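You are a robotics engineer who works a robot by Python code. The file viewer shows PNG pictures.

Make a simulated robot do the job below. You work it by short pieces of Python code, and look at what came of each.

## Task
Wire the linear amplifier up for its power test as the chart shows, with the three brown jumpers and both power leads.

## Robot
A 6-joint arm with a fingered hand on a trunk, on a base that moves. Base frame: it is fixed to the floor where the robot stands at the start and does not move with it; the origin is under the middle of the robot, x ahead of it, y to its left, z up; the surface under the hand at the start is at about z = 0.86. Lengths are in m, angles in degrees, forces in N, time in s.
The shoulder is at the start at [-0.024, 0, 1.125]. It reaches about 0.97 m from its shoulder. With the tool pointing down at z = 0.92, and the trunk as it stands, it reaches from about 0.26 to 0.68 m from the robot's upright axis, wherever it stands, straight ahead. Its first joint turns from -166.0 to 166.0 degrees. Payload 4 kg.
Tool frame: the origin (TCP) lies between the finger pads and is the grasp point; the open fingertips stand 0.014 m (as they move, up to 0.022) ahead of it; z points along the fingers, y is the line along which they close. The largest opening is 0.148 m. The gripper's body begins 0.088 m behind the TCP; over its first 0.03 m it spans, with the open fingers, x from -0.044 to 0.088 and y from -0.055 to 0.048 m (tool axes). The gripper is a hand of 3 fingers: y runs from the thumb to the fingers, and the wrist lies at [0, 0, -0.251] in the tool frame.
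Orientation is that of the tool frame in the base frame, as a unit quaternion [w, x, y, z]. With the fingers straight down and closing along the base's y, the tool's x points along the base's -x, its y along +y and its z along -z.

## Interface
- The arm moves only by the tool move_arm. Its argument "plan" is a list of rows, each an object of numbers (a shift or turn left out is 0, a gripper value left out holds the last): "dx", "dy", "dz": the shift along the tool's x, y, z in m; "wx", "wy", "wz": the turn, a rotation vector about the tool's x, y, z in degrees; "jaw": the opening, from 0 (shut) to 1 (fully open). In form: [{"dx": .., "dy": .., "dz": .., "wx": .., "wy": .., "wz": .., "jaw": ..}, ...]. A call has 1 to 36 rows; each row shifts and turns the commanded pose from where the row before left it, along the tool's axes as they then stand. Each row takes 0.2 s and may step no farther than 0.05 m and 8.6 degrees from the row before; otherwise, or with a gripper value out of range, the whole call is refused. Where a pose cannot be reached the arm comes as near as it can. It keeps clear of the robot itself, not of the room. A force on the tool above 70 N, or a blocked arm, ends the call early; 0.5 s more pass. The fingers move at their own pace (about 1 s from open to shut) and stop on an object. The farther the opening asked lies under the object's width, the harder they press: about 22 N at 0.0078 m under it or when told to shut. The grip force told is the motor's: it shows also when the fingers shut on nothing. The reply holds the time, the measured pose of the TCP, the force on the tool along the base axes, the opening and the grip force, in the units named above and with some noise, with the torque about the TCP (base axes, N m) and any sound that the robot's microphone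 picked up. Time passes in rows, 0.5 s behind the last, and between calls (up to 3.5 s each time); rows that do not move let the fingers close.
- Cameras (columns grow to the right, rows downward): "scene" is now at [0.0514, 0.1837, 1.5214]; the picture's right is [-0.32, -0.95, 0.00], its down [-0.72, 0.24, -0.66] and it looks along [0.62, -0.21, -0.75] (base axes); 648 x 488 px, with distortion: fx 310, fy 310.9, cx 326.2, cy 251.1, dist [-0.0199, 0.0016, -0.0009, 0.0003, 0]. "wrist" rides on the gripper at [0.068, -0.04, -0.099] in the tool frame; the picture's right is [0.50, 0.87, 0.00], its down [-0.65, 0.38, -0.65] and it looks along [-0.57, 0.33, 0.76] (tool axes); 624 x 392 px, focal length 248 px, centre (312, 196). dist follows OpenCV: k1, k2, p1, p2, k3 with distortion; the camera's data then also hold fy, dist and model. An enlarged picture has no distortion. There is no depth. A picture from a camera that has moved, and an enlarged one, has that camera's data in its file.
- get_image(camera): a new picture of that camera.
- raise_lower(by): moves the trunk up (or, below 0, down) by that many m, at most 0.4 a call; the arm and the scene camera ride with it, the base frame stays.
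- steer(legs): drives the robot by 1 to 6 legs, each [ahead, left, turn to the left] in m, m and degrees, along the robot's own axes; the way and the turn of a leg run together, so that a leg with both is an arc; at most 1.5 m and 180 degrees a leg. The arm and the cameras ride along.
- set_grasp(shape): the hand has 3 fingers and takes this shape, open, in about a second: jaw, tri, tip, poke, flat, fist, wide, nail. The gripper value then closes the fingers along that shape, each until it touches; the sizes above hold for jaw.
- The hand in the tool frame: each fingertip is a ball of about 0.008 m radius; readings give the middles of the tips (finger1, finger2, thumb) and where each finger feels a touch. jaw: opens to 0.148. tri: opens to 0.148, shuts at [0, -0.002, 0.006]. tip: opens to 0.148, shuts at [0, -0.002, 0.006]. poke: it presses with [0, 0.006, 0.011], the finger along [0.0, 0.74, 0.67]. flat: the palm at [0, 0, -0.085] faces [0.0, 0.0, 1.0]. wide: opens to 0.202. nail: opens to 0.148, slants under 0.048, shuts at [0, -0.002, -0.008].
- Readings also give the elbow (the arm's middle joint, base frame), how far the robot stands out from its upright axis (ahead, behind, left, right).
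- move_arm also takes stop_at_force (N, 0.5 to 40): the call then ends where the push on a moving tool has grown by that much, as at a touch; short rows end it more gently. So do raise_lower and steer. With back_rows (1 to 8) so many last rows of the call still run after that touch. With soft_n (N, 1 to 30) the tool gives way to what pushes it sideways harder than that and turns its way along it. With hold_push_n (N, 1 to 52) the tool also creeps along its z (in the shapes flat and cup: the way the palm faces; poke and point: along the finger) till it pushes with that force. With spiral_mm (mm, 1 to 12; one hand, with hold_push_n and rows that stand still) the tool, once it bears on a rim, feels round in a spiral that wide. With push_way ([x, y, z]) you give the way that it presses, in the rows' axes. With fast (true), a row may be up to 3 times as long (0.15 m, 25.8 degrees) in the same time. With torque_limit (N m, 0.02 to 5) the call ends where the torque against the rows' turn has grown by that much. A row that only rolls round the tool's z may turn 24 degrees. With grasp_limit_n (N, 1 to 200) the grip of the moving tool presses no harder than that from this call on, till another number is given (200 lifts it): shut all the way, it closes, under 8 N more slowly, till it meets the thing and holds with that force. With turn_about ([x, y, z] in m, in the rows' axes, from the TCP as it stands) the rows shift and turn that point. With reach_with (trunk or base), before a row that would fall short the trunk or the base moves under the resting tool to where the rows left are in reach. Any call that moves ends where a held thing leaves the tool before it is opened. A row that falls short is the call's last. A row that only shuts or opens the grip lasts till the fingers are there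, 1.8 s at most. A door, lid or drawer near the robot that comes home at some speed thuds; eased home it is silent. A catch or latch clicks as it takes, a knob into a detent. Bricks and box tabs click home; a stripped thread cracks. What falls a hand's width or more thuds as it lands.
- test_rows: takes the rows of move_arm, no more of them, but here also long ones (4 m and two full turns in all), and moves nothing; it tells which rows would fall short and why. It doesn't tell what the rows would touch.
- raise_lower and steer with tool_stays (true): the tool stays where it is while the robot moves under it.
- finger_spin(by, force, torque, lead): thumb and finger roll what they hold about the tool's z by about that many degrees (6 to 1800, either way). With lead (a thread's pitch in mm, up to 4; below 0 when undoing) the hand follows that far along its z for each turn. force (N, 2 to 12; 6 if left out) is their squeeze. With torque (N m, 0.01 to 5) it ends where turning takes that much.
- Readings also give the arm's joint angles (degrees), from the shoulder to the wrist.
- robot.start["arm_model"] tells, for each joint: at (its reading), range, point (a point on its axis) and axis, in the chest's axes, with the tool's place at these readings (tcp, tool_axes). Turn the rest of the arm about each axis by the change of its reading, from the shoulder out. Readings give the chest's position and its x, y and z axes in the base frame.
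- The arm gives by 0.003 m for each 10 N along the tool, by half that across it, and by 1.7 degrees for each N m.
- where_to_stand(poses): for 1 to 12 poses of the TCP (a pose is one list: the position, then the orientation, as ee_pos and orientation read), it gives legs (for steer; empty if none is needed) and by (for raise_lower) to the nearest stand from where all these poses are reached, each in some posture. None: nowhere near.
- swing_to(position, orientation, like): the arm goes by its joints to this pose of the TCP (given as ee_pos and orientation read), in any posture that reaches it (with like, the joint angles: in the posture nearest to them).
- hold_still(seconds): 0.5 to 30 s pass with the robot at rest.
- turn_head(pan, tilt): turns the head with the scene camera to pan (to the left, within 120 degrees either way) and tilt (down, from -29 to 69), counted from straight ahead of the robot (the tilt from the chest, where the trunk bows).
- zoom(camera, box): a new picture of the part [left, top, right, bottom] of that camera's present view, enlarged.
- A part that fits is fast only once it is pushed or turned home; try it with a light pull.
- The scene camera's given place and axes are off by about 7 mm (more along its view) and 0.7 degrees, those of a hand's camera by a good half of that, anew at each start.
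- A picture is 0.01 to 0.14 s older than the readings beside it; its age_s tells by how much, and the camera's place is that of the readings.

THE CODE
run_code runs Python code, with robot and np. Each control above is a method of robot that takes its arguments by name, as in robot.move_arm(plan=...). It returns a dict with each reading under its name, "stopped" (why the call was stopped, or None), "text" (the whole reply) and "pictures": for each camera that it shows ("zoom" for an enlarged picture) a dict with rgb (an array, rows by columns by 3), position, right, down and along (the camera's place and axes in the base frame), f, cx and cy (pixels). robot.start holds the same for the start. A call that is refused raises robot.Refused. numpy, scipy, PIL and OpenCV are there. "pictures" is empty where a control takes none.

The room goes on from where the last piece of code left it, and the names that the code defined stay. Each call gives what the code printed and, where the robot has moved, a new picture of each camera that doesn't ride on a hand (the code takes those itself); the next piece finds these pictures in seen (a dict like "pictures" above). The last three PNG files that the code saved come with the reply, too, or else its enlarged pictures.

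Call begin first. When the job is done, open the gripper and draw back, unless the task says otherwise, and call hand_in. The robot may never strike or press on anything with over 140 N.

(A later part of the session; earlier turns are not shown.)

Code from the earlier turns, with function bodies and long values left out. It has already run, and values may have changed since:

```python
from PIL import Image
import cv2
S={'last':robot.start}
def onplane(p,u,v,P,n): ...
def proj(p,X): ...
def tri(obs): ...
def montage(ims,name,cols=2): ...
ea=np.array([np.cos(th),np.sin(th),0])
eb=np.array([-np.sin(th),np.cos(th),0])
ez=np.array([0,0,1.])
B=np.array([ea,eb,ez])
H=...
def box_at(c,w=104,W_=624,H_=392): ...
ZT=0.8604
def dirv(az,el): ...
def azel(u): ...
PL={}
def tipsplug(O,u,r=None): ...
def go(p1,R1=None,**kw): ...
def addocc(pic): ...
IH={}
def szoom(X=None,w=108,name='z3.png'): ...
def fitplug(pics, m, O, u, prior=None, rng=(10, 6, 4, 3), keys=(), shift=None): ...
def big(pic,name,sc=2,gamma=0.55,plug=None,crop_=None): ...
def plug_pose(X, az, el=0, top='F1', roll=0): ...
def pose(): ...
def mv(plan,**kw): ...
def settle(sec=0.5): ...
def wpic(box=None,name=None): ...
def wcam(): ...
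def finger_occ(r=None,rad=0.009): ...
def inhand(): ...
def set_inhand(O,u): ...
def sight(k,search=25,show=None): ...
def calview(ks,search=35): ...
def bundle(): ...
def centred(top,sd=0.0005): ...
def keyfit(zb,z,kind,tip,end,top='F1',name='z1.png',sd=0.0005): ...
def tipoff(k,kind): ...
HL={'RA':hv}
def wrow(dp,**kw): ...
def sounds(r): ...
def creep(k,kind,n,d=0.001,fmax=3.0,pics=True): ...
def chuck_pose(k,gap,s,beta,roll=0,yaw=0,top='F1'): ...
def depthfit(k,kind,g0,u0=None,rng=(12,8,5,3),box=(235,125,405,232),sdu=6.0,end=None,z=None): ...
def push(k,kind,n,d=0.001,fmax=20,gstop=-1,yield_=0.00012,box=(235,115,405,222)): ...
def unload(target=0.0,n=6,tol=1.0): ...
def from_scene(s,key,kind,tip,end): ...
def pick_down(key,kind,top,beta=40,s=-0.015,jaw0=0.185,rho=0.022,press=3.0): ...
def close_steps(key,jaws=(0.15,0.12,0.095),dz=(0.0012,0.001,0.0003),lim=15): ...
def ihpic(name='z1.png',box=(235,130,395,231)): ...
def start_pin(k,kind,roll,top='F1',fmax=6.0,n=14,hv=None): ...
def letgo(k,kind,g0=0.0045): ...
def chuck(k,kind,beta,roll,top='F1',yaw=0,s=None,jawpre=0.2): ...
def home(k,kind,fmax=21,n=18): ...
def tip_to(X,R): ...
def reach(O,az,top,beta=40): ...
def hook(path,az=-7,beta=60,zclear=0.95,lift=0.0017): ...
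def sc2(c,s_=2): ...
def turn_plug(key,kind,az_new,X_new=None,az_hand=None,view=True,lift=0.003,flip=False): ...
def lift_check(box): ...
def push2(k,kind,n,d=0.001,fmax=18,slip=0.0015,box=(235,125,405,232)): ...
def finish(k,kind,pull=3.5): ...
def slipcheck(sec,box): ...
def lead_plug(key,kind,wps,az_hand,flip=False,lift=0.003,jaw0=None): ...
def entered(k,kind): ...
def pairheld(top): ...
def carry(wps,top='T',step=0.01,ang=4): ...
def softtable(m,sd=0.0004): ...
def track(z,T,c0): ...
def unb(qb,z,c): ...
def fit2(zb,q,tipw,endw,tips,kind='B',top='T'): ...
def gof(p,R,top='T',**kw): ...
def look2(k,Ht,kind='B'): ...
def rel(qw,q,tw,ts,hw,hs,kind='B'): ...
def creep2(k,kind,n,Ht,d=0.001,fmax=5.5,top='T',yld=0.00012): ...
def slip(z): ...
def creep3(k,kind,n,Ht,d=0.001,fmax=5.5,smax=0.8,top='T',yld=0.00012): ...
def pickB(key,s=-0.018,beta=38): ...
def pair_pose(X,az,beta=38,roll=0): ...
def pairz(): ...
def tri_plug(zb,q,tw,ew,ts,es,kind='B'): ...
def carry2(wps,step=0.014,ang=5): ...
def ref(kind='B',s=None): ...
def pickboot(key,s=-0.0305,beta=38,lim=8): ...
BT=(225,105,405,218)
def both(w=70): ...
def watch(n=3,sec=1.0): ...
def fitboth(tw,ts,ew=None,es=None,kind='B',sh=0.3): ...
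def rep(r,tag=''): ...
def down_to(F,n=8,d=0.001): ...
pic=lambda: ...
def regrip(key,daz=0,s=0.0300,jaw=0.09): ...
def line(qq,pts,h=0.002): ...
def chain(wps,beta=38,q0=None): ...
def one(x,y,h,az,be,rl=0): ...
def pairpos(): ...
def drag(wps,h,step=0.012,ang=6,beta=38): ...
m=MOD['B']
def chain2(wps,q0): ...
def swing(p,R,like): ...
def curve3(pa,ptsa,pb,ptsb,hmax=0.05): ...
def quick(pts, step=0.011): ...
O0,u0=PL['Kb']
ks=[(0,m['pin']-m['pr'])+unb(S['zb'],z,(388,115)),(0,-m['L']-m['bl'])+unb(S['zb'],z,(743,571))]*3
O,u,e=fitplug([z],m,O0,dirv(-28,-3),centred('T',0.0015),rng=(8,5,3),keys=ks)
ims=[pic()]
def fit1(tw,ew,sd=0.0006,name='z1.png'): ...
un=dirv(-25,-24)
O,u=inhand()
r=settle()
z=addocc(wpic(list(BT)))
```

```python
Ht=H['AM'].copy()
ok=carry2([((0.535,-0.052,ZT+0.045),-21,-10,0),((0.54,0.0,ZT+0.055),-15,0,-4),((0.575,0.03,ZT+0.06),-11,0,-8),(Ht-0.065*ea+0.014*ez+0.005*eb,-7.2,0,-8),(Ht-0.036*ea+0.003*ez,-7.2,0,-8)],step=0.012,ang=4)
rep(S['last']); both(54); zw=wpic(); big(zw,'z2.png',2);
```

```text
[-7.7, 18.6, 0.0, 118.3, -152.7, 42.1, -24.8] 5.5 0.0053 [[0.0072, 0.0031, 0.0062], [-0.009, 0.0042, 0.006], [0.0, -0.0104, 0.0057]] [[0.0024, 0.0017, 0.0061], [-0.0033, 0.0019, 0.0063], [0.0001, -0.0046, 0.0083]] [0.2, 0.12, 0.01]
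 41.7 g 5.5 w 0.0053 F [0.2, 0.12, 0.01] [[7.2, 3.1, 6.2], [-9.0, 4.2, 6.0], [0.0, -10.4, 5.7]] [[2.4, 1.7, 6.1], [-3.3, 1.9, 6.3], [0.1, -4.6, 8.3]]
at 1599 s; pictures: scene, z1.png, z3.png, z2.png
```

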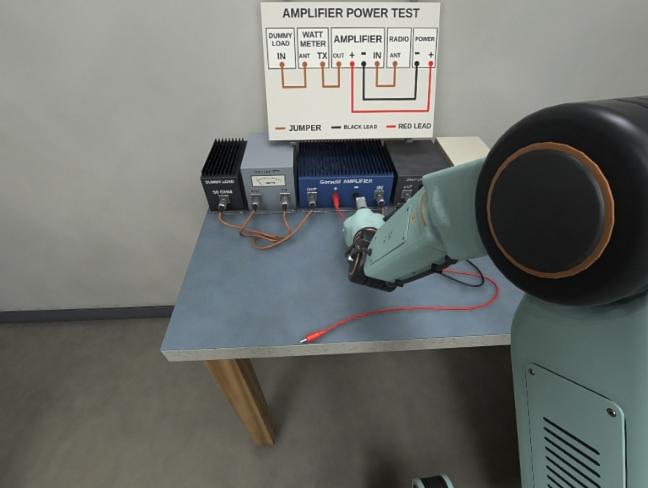

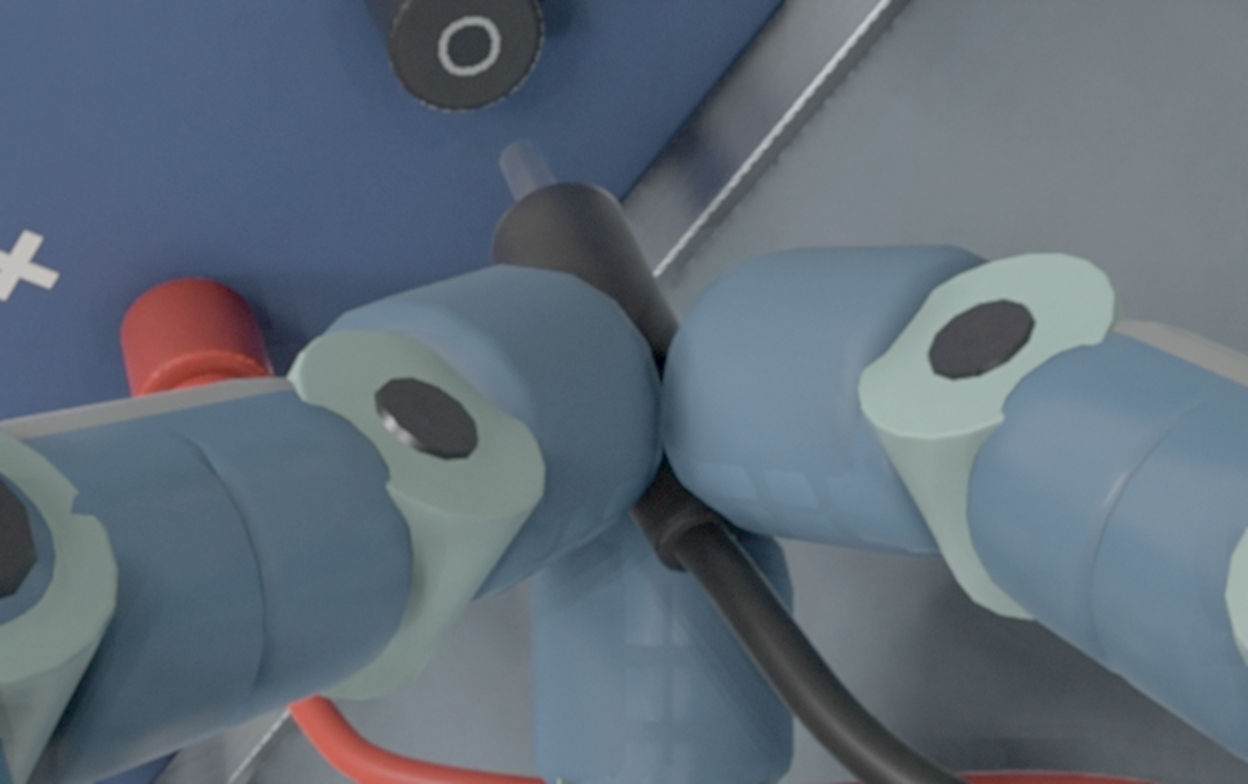

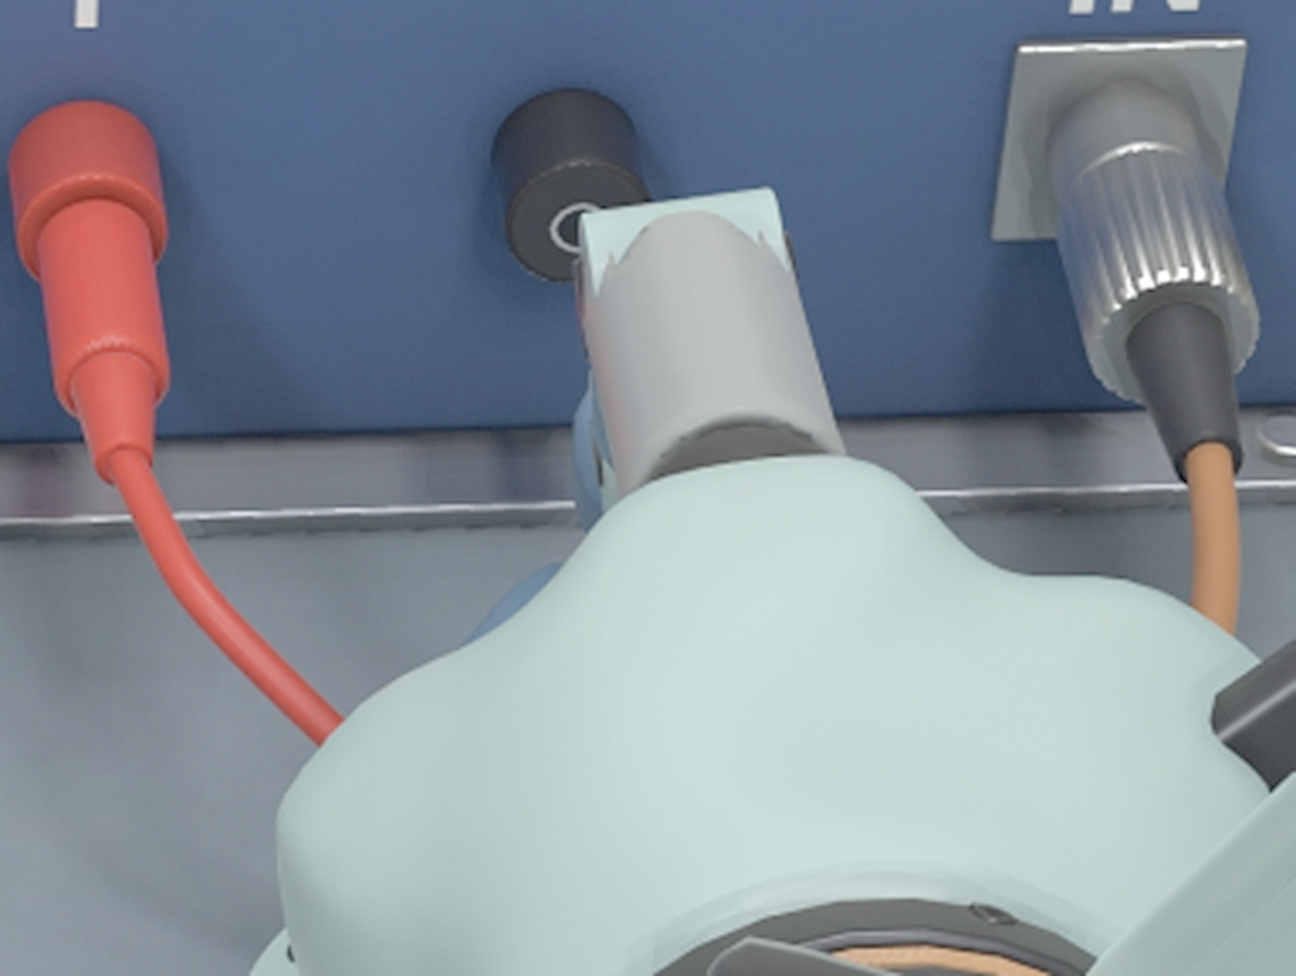

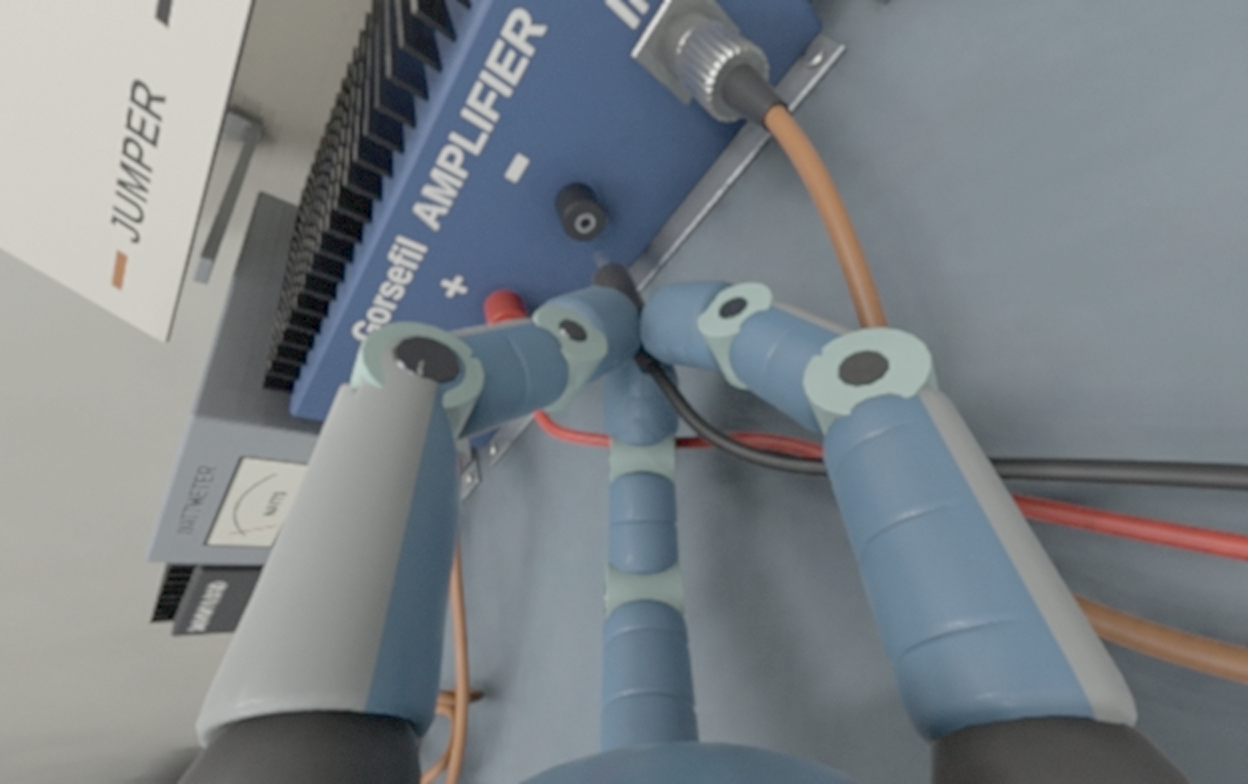

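```python
Xh,e=tri([(S['zb'],469,46),(S['q'],580,227)]); print(Xh,np.round(B@(Xh-H['AM'])*1000,1),np.round(np.array(e)*1000,2))
print(np.round(B@(onplane(S['zb'],469,46,H['AM'],ea)-H['AM'])*1000,1))
ok=carry2([(Ht-0.036*ea+0.022*ez,-7.2,0,-15),(Ht-0.036*ea+0.026*ez,-7.2,0,-33)],step=0.008,ang=4)
both(54)
```

```text
[0.6982 0.0042 0.9039] [-2.4  0.5  1.2] [0.49 0.49]
[ 0.   1.5 -0.7]
[-12.2, 18.6, 0.0, 116.4, -137.5, 48.6, -59.4] 4.7 0.0053 [[0.0072, 0.0031, 0.0062], [-0.009, 0.0042, 0.006], [0.0, -0.0104, 0.0057]] [[0.003, 0.0009, 0.0066], [-0.0024, 0.0018, 0.0061], [0.0001, -0.0052, 0.008]] [0.25, 0.12, 0.2]
at 1602 s; pictures: scene, z1.png, z3.png
```

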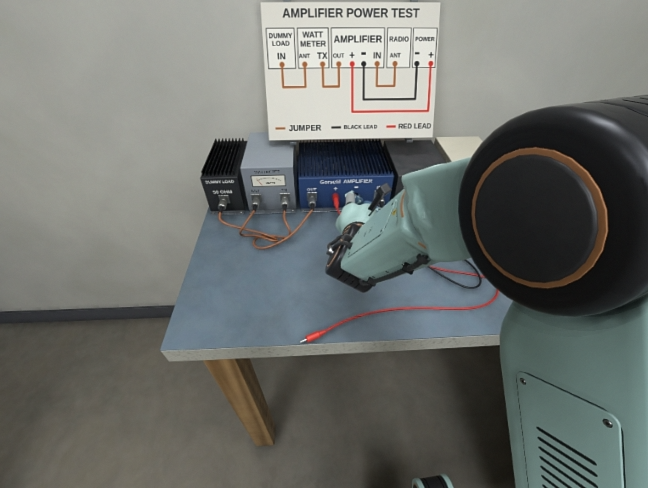

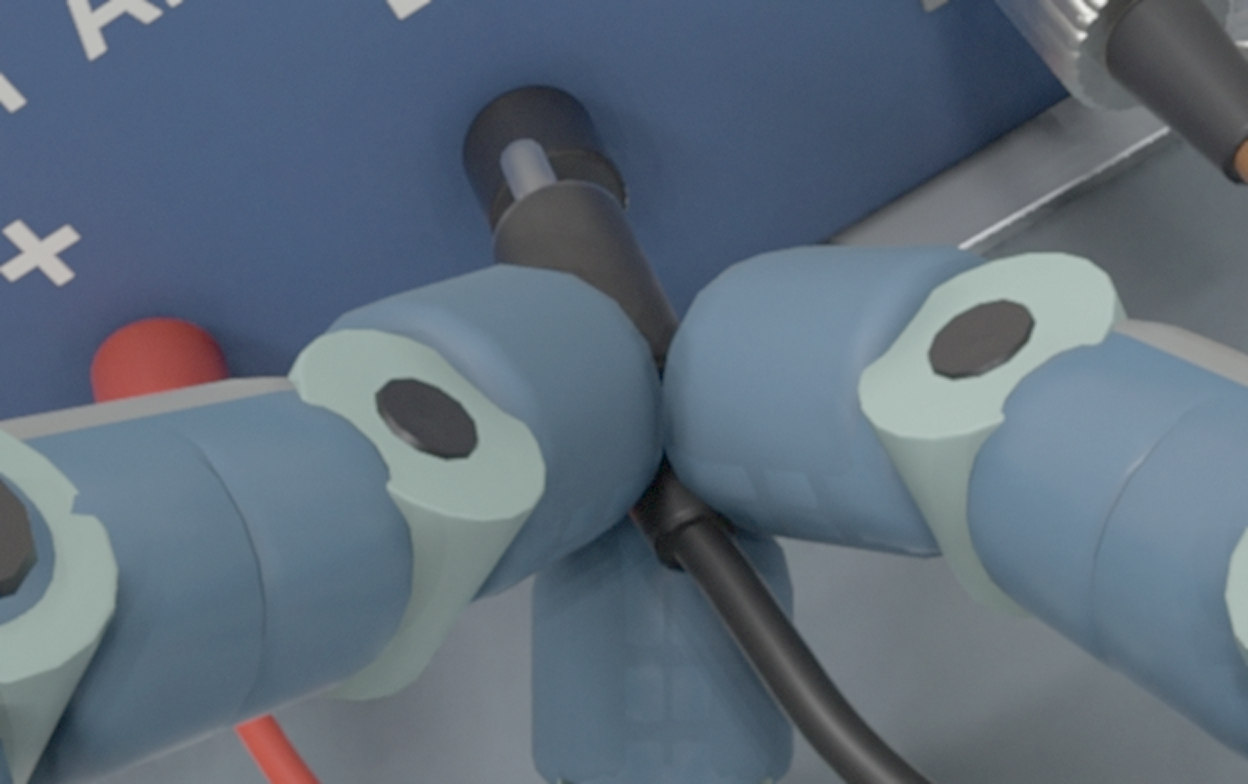

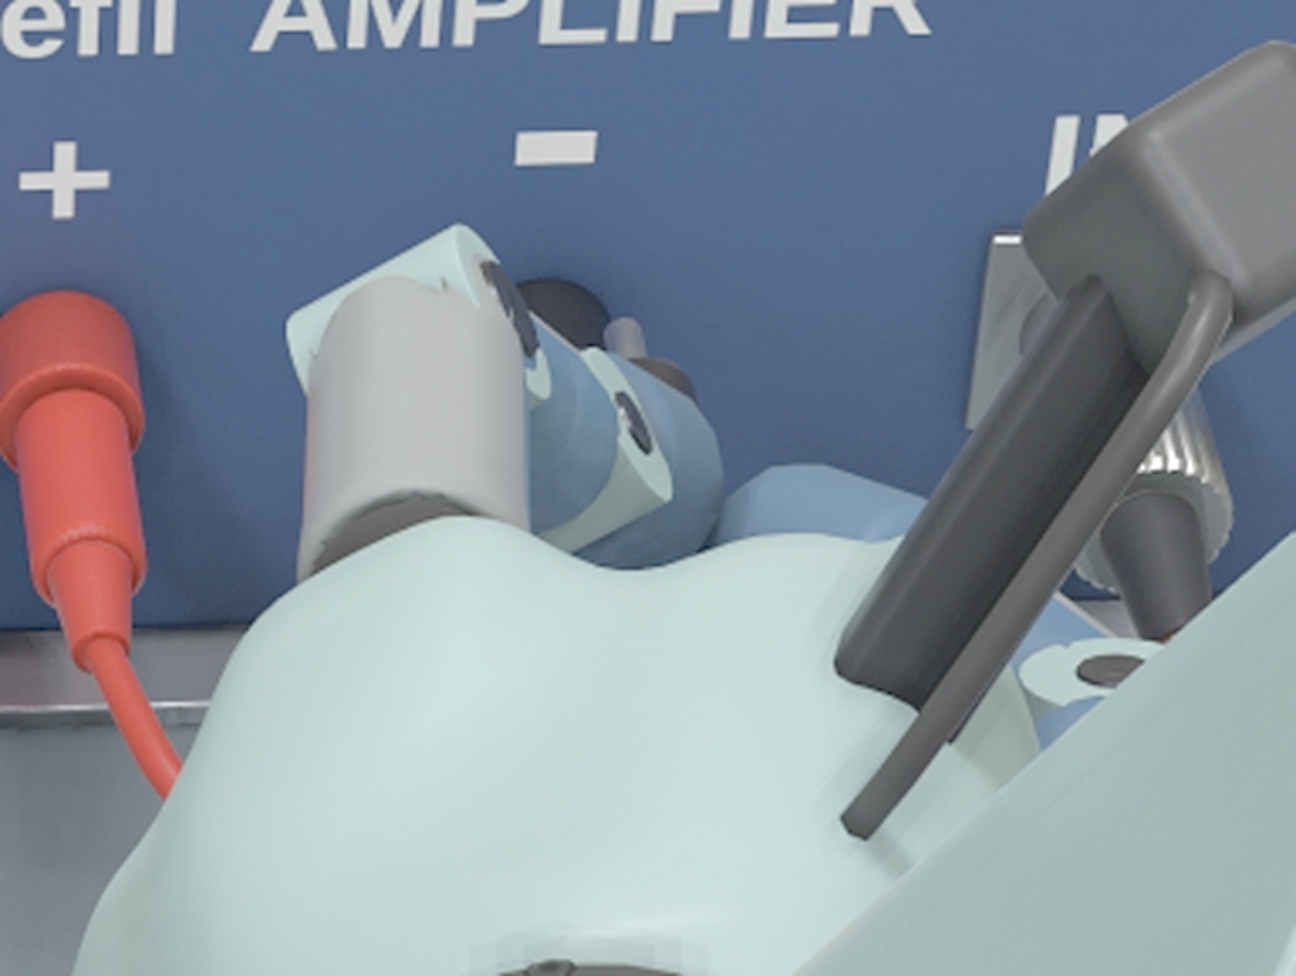

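```python
O,u=inhand(); print('pred scene',proj(S['q'],O+0.0121*u),'wrist',proj(S['zb'],O+0.0121*u))
Xt,e=tri([(S['zb'],523,160),(S['q'],623,333)]); print('tip tri - pred',np.round(B@(Xt-(O+0.0121*u))*1000,1),np.round(np.array(e)*1000,2))
IH0=dict(IH); fitboth((523,160),(623,333),ew=(696,540),sh=2.0)
```

```text
pred scene [611.133  341.9957] wrist [516.4534 157.8097]
tip tri - pred [-3.4 -0.6  2.7] [0.61 0.61]
in hand [ -1.4 -10.1  35.3] [-0.019 -0.317  0.948] beta 18.5 azel [-7.7 -1.1] e 0.3 shift [ 3.5 -6.1] [[-31.9, -8.5, 1.7], [-32.1, 4.6, -8.0], [-28.0, 4.6, 8.6]]
at 1602 s; pictures: m1.png
```

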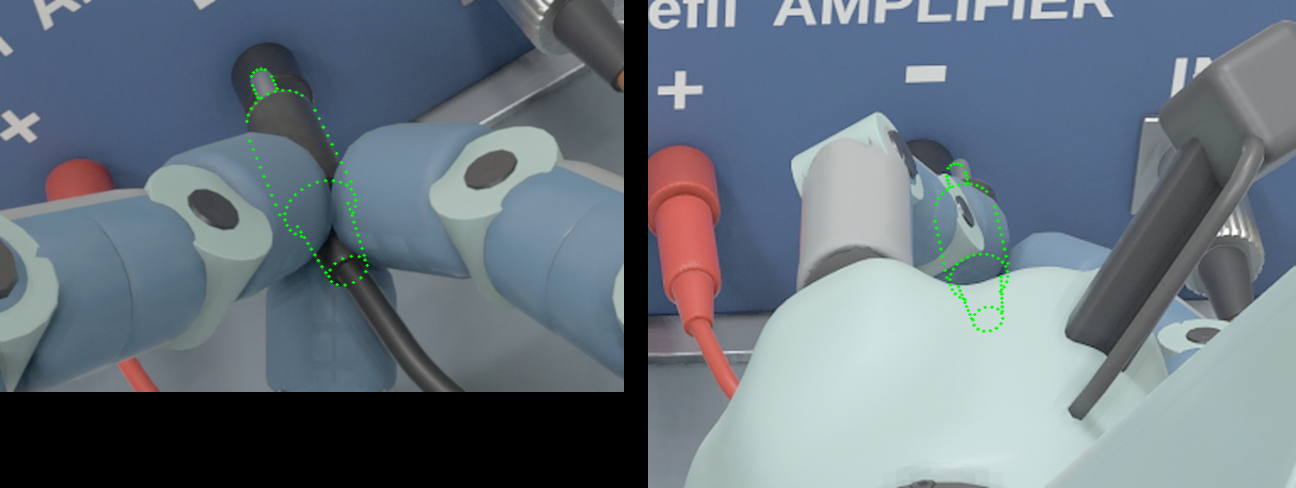

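```python
Ht=H['AM']+0.0*ea+0.0014*eb-0.0006*ez
ok=carry2([(Ht-0.036*ea+0.018*ez,-7.2,0,-12),(Ht-0.030*ea+0.002*ez,-7.2,0,-5),(Ht-0.019*ea,-7.2,0,-5)],step=0.006,ang=4)
O,u=inhand(); zw=addocc(wpic(box_at(proj(wcam(),Ht-0.004*ea),70))); qw=big(zw,None,2,plug=('B',O,u)); im=qw['drawn'].copy(); x=proj(qw,Ht); cv2.circle(im,(int(round(x[0])),int(round(x[1]))),2,(255,0,255),-1); Image.fromarray(im).save('z1.png'); print(x,proj(qw,O+0.0121*u))
s=szoom(Ht-0.004*ea,54,None); q=big(s,'z2.png',2)
```

```text
[-7.0, 20.9, 0.0, 115.5, -154.8, 42.5, -21.1] 5.4 0.0053 [[0.0072, 0.0031, 0.0062], [-0.009, 0.0042, 0.006], [0.0, -0.0104, 0.0057]] [[0.0033, 0.0007, 0.0065], [-0.003, 0.0025, 0.0066], [0.0003, -0.0049, 0.0076]] [-0.13, 0.05, 0.05]
[597.6987 333.0936] [629.9546 425.6789]
at 1606 s; pictures: scene, z1.png, z2.png
```

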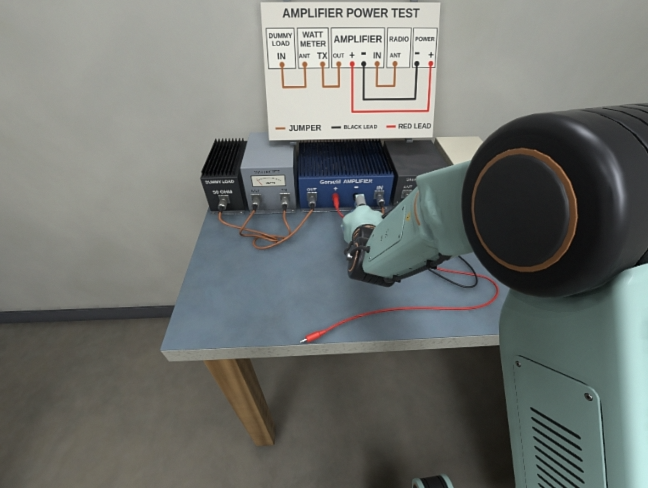

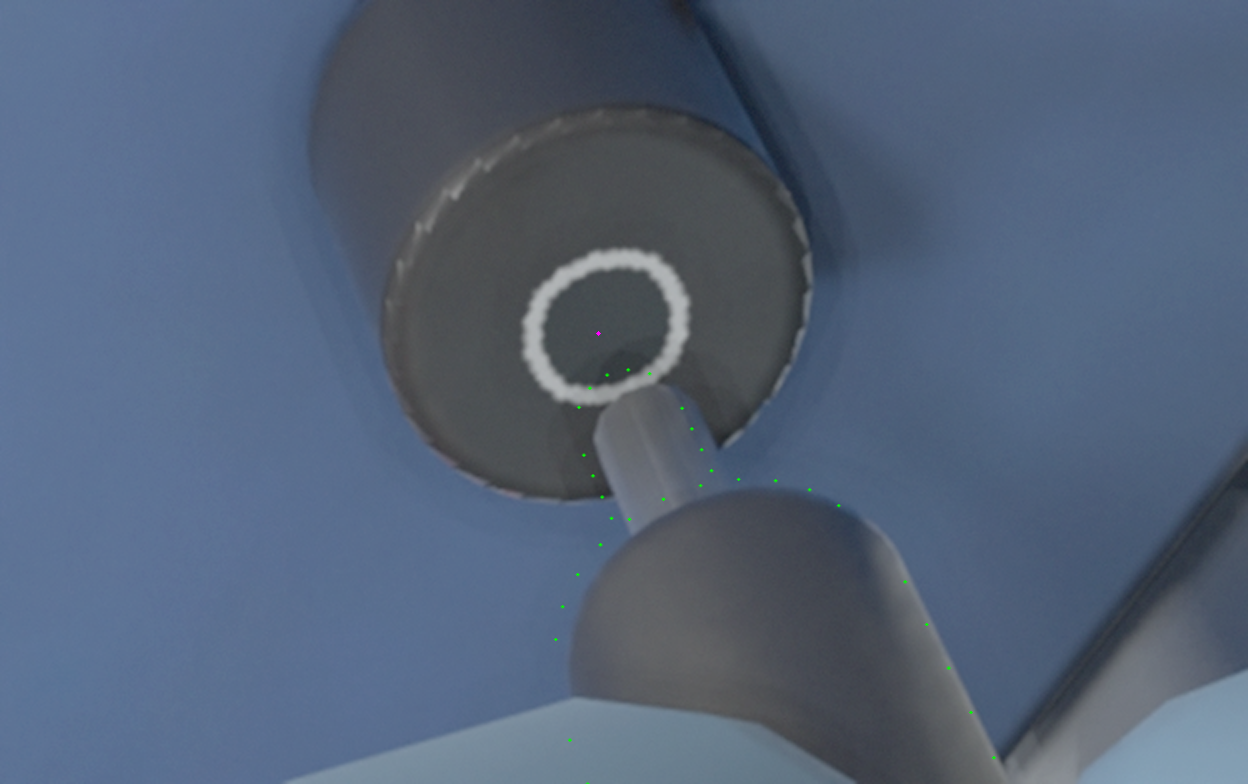

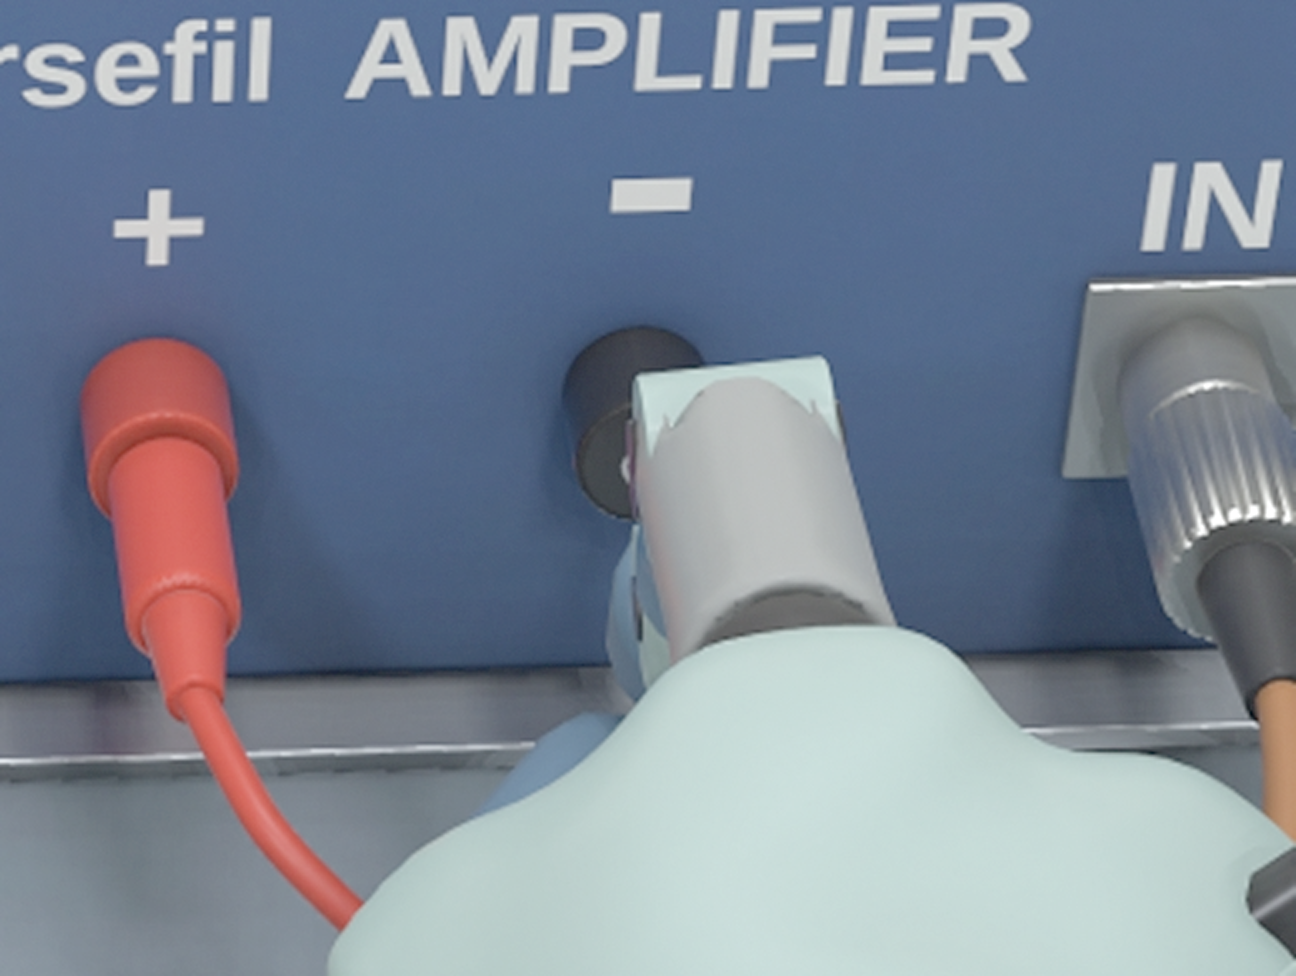

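```python
O,u=inhand(); Tp=O+0.0121*u
Ta=onplane(qw,647,433,Tp,ea); Hh=onplane(qw,606,327,Ht,ea); print('pin',np.round(B@(Ta-Tp)*1000,2),'hole',np.round(B@(Hh-Ht)*1000,2))
Pv=O-0.032*u; un=(Ta-Pv)/np.linalg.norm(Ta-Pv); set_inhand(Ta-0.0121*un,un); print(azel(un)); Ht=Hh
r=gof(*plug_pose(Ht-(m['pin']+0.001)*ea,-7.2,roll=-5,top='T'),step=0.002,ang=1); r=settle(); rep(r); print(r['joint angles'])
def lookw(Ht):
    O,u=inhand(); zw=addocc(wpic(box_at(proj(wcam(),Ht-0.004*ea),70))); qw=big(zw,None,2,plug=('B',O,u)); im=qw['drawn'].copy(); x=proj(qw,Ht); cv2.circle(im,(int(round(x[0])),int(round(x[1]))),2,(255,0,255),-1); Image.fromarray(im).save('z1.png'); print(x,proj(qw,O+0.0121*u),np.round(B@(O+m['pin']*u-Ht)*1000,1)); return qw
qw=lookw(Ht)
```

```text
pin [-0.   -0.03 -0.73] hole [ 0.   -0.34 -0.14]
[-7.2977 -0.9983]
 37.5 g 5.0 w 0.0053 F [-0.21, -0.16, 0.19] [[7.2, 3.1, 6.2], [-9.0, 4.2, 6.0], [0.0, -10.4, 5.7]] [[3.4, 0.4, 6.0], [-3.4, 2.4, 5.8], [0.6, -4.9, 7.8]] 
[-6.8, 21.9, 0.0, 115.0, -155.9, 43.6, -19.8]
[603.2935 346.165 ] [629.2 397.4] [-1.   0.1 -0.4]
at 1608 s; pictures: scene, z1.png
```

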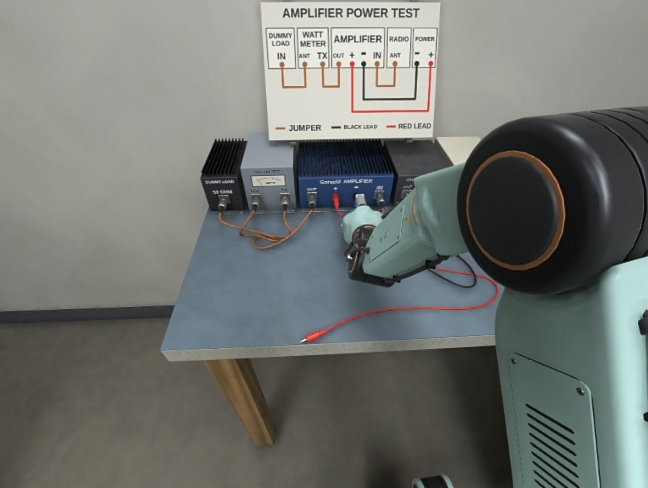

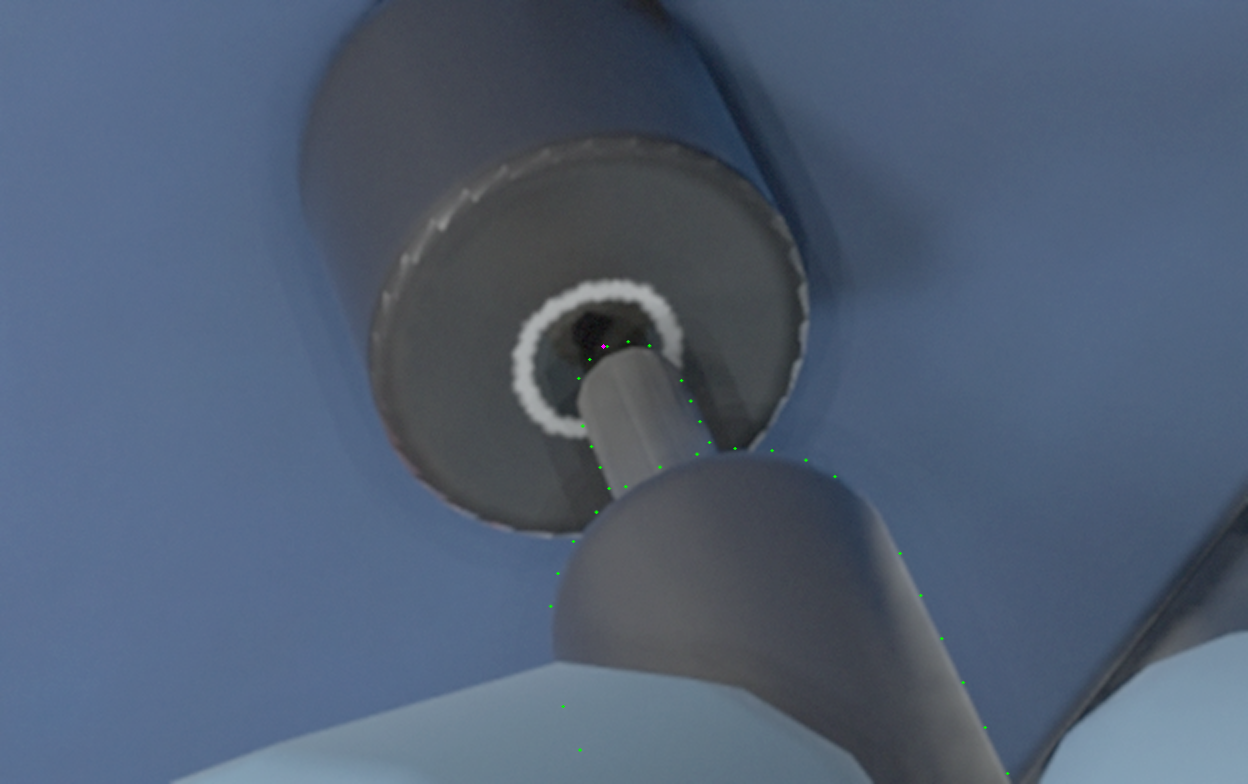

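```python
Hh=onplane(qw,598,358,Ht,ea); O,u=inhand(); Tp=O+0.0121*u; Ta=onplane(qw,632,400,Tp,ea); d=B@(Ta+0.0019*u-Hh); print(np.round(d*1000,2))
r=mv([wrow(-d[1]*eb-d[2]*ez),{}]); O,u=inhand(); Ht=O+(m['pin']+0.001)*u
ref(s=0.0375); creep3('AM','B',10,Ht,fmax=4.5,smax=1.0); qw=lookw(Ht)
```

```text
[-0.97 -0.32 -0.43]
tip [0. 0. 0.] F [-0.5 -0.4 -0. ] g 4.9 [1, 1, 1] slip [0. 0.] 0.99 [] 
tip [1. 0. 0.] F [-0.2 -0.5 -0.2] g 5.6 [1, 1, 1] slip [0. 0.] 1.0 [] 
tip [2. 0. 0.] F [-0.3  0.1 -0. ] g 5.0 [1, 1, 1] slip [0. 0.] 0.99 [] 
tip [3. 0. 0.] F [-0.7 -0.1 -0.1] g 4.8 [1, 1, 1] slip [0. 0.] 0.99 [] 
tip [4. 0. 0.] F [-1.4 -0.4 -0.1] g 4.7 [1, 1, 1] slip [0.1 0.1] 0.99 [] 
tip [4.4 0.1 0.2] F [-3.  -0.2  0.4] g 5.0 [1, 1, 1] slip [0.1 0.1] 0.99 [] 
tip [5.7 0.3 0.5] F [-3.4 -0.4  0. ] g 4.9 [1, 1, 1] slip [0.2 0.2] 0.98 [] 
tip [6.  0.6 0.6] F [-4.1 -0.3  0. ] g 4.9 [1, 1, 1] slip [0.2 0.2] 0.97 [] 
tip [7.3 0.3 0. ] F [-3.9 -0.4  0. ] g 4.8 [1, 1, 1] slip [0.2 0.2] 0.97 [] 
tip [7.8 0.5 0.3] F [-4.3 -0.3 -0.1] g 5.4 [1, 1, 1] slip [0.2 0.2] 0.98 [] 
[597.3071 340.8864] [540.2 254.8] [7.8 0.5 0.3]
at 1617 s; pictures: scene, m1.png, z1.png
```

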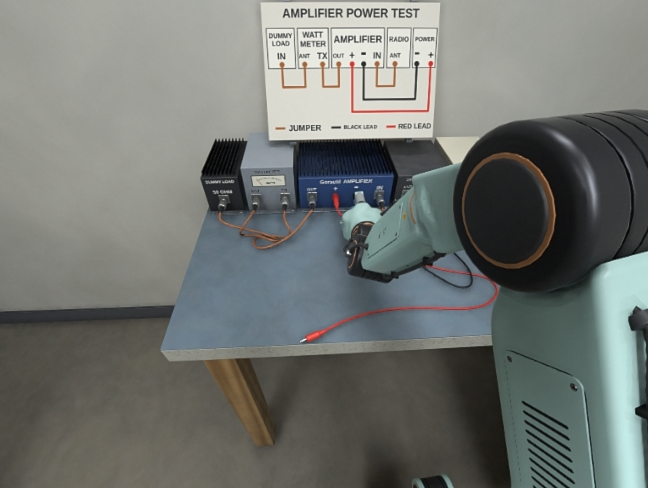

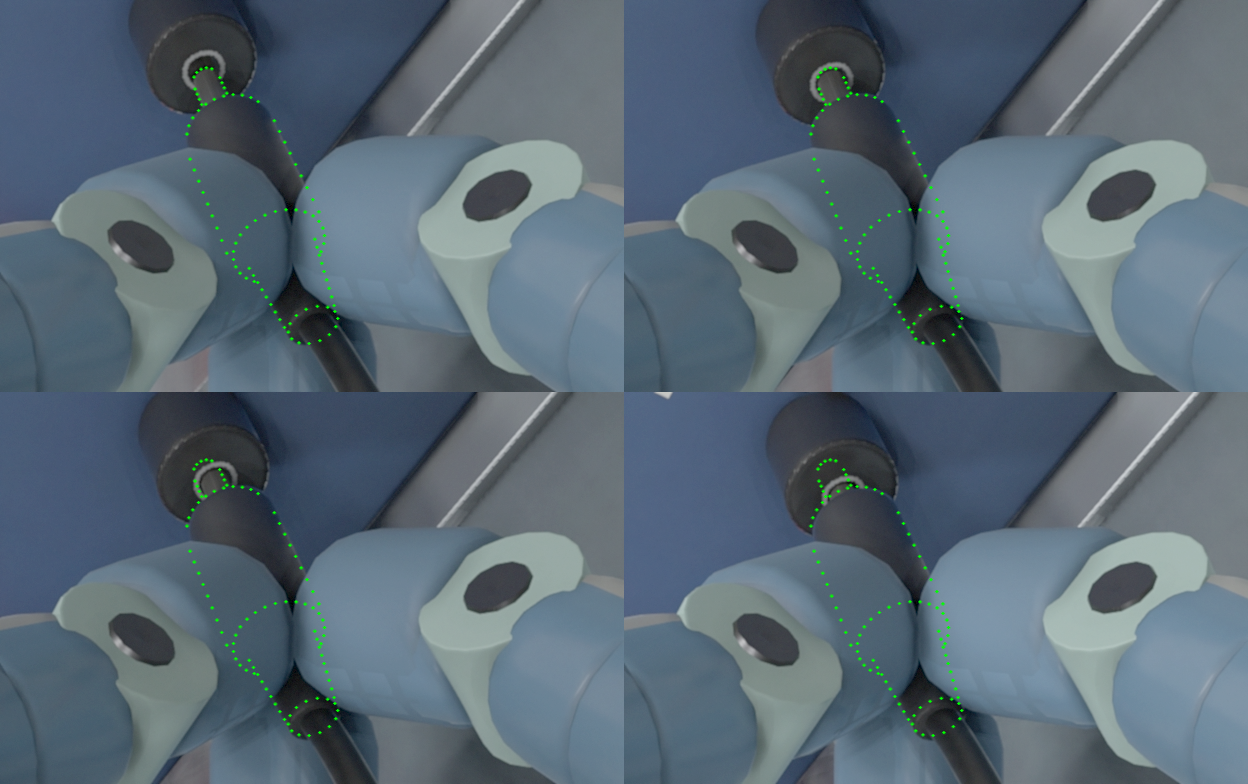

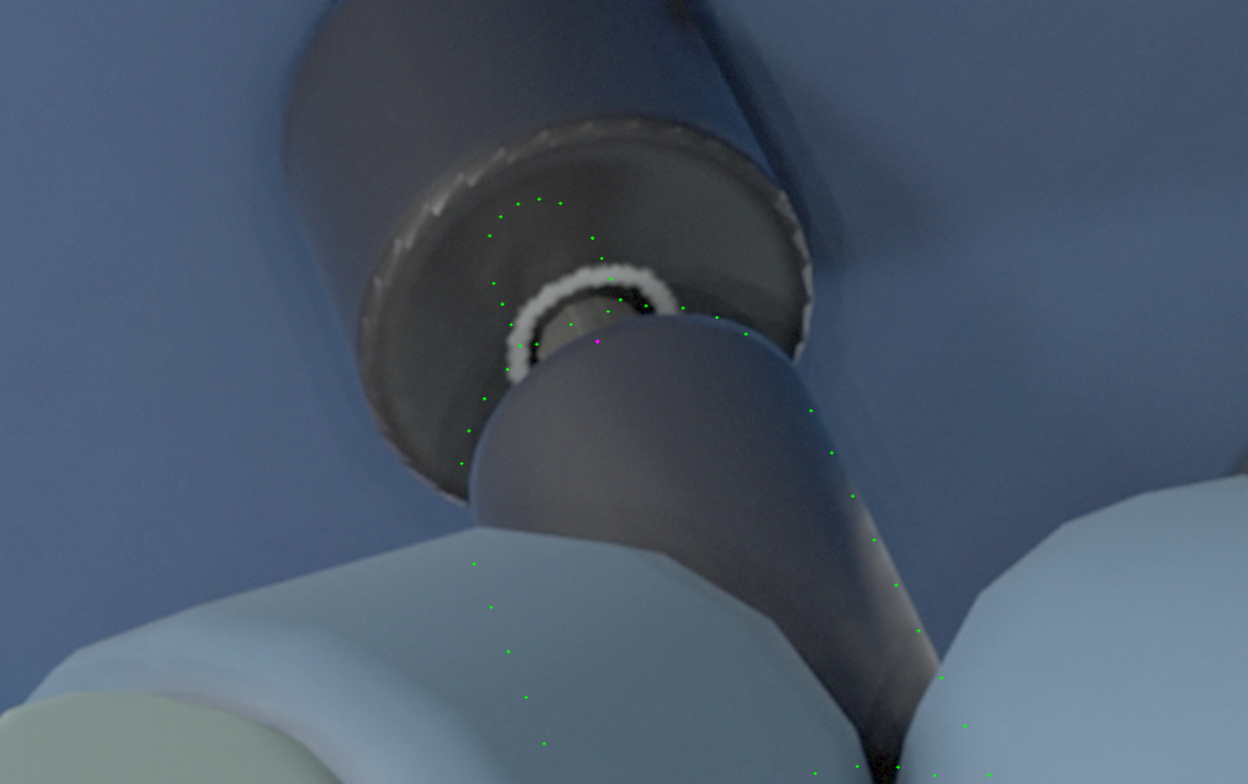

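```python
r=mv([{'jaw':0.0},{},{}],grasp_limit_n=8); rep(r)
ok=creep3('AM','B',14,Ht,fmax=16,smax=2.0); print(ok); qw=lookw(Ht)
```

```text
39.4 g 7.8 w 0.0048 F [-4.07, -0.15, 0.33] [[7.2, 3.1, 6.2], [-7.1, 3.4, 6.1], [0.1, -9.0, 5.0]] [[3.0, 1.7, 6.1], [-3.0, 1.9, 5.9], [1.0, -4.3, 7.1]] 
tip [8.6 0.5 0.6] F [-4.5  0.2  0.5] g 7.8 [1, 1, 1] slip [0.4 0.6] 0.99 [] 
tip [ 9.1 -1.6 -0. ] F [-5.9 -0.   0.3] g 8.2 [1, 1, 1] slip [0.6 0.7] 0.99 [] 
tip [10.  -1.1  0.9] F [-7.6  0.2  0.2] g 8.0 [1, 1, 1] slip [0.7 0.8] 0.98 [] 
tip [10.4 -0.9  0.2] F [-8.3 -0.3  0.4] g 8.1 [1, 1, 1] slip [0.8 0.8] 0.98 [] 
tip [10.8 -0.8 -0.1] F [-9.3 -0.1  0.5] g 7.8 [1, 1, 1] slip [0.9 0.9] 0.97 [] 
tip [11.6 -0.8  0.9] F [-10.7  -0.3   0.3] g 8.5 [1, 1, 1] slip [1.1 1. ] 0.97 [] 
tip [13.1 -1.1 -0.6] F [-8.8  0.1  0.8] g 7.5 [1, 1, 1] slip [1.1 0.9] 0.98 [] 
tip [14.8 -0.9  0.6] F [-8.5 -0.1  0.5] g 8.3 [1, 1, 1] slip [1.1 0.9] 0.97 ['heard: snap'] 
True
[598.3529 334.768 ] [504.4  94.6] [14.8 -0.9  0.6]
at 1626 s; pictures: scene, m1.png, z1.png
```

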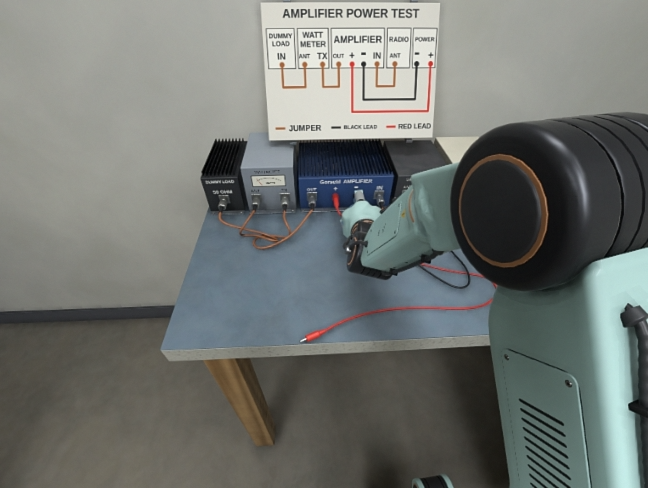

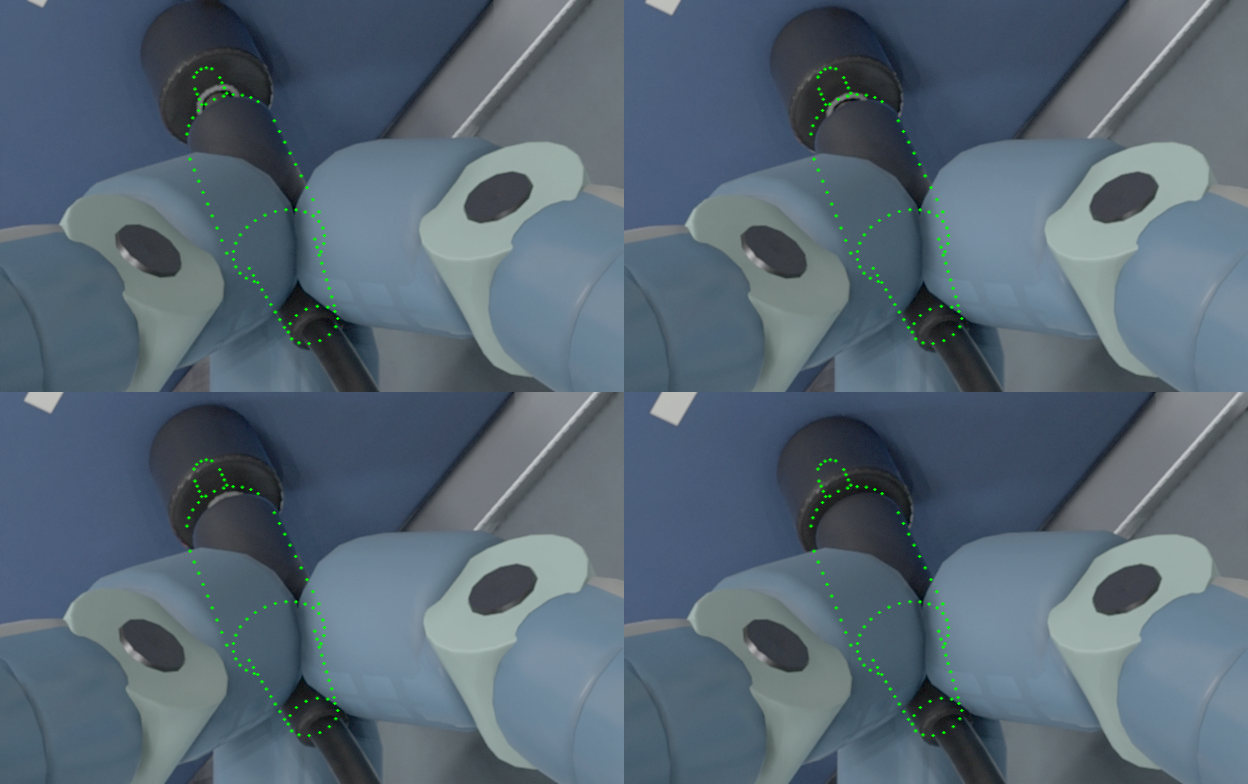

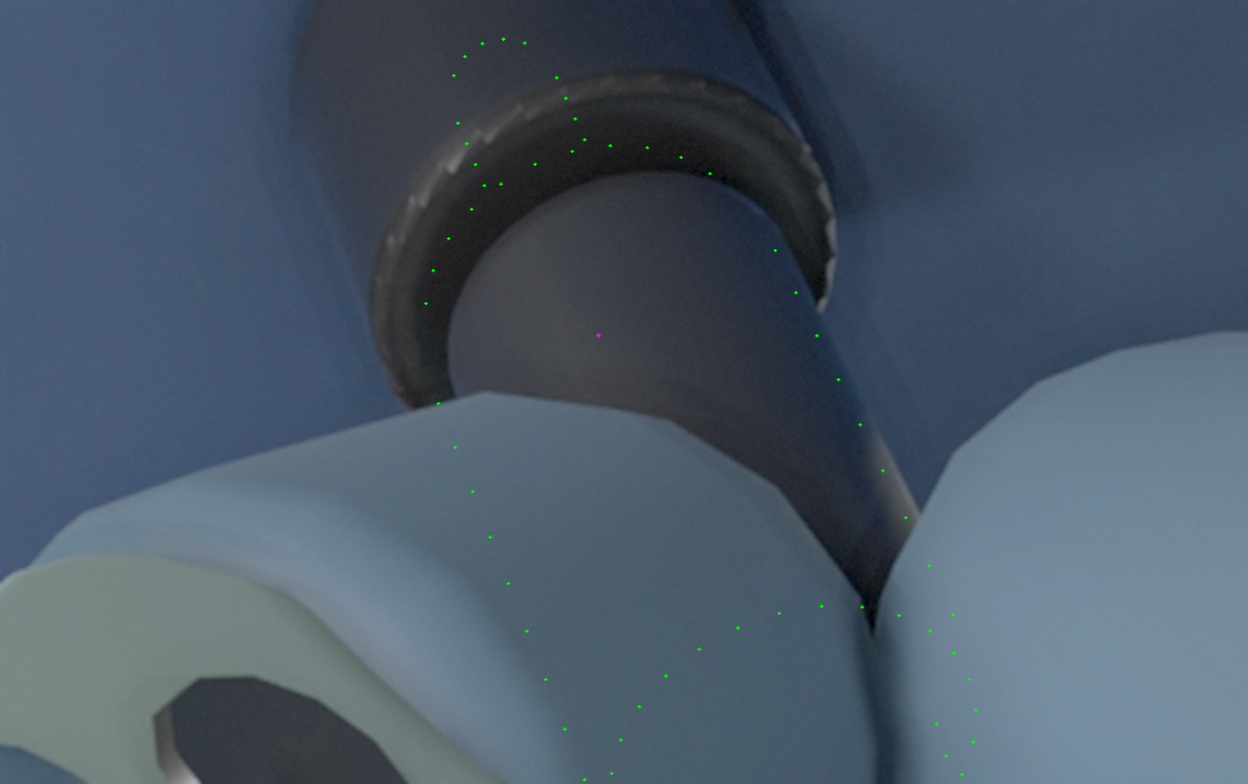

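```python
HL['AM']=H['AM']; finish('AM','B',pull=3.0)
r=go(pose()[0]-0.03*ea+0.07*ez,step=0.015); print(r['joint angles'])
zw=wpic(); big(zw,'z2.png',2);
```

```text
seat F [-8.3823  0.0498  1.19  ]
unload F [ 0.4 -0.1  0.5] front [-0.1  1.2 -0.2]
unload F [2.1 0.3 0.7] front [0.5 0.4 0.6]
unload F [ 0.9 -0.1  0.6] front [0.6 1.  0.2]
final gap 0.3 [-7.2 -0.3] 0.34
[-8.1, 8.5, 0.0, 118.0, -148.0, 34.9, -28.9]
at 1639 s; pictures: scene, z1.png, z2.png
```

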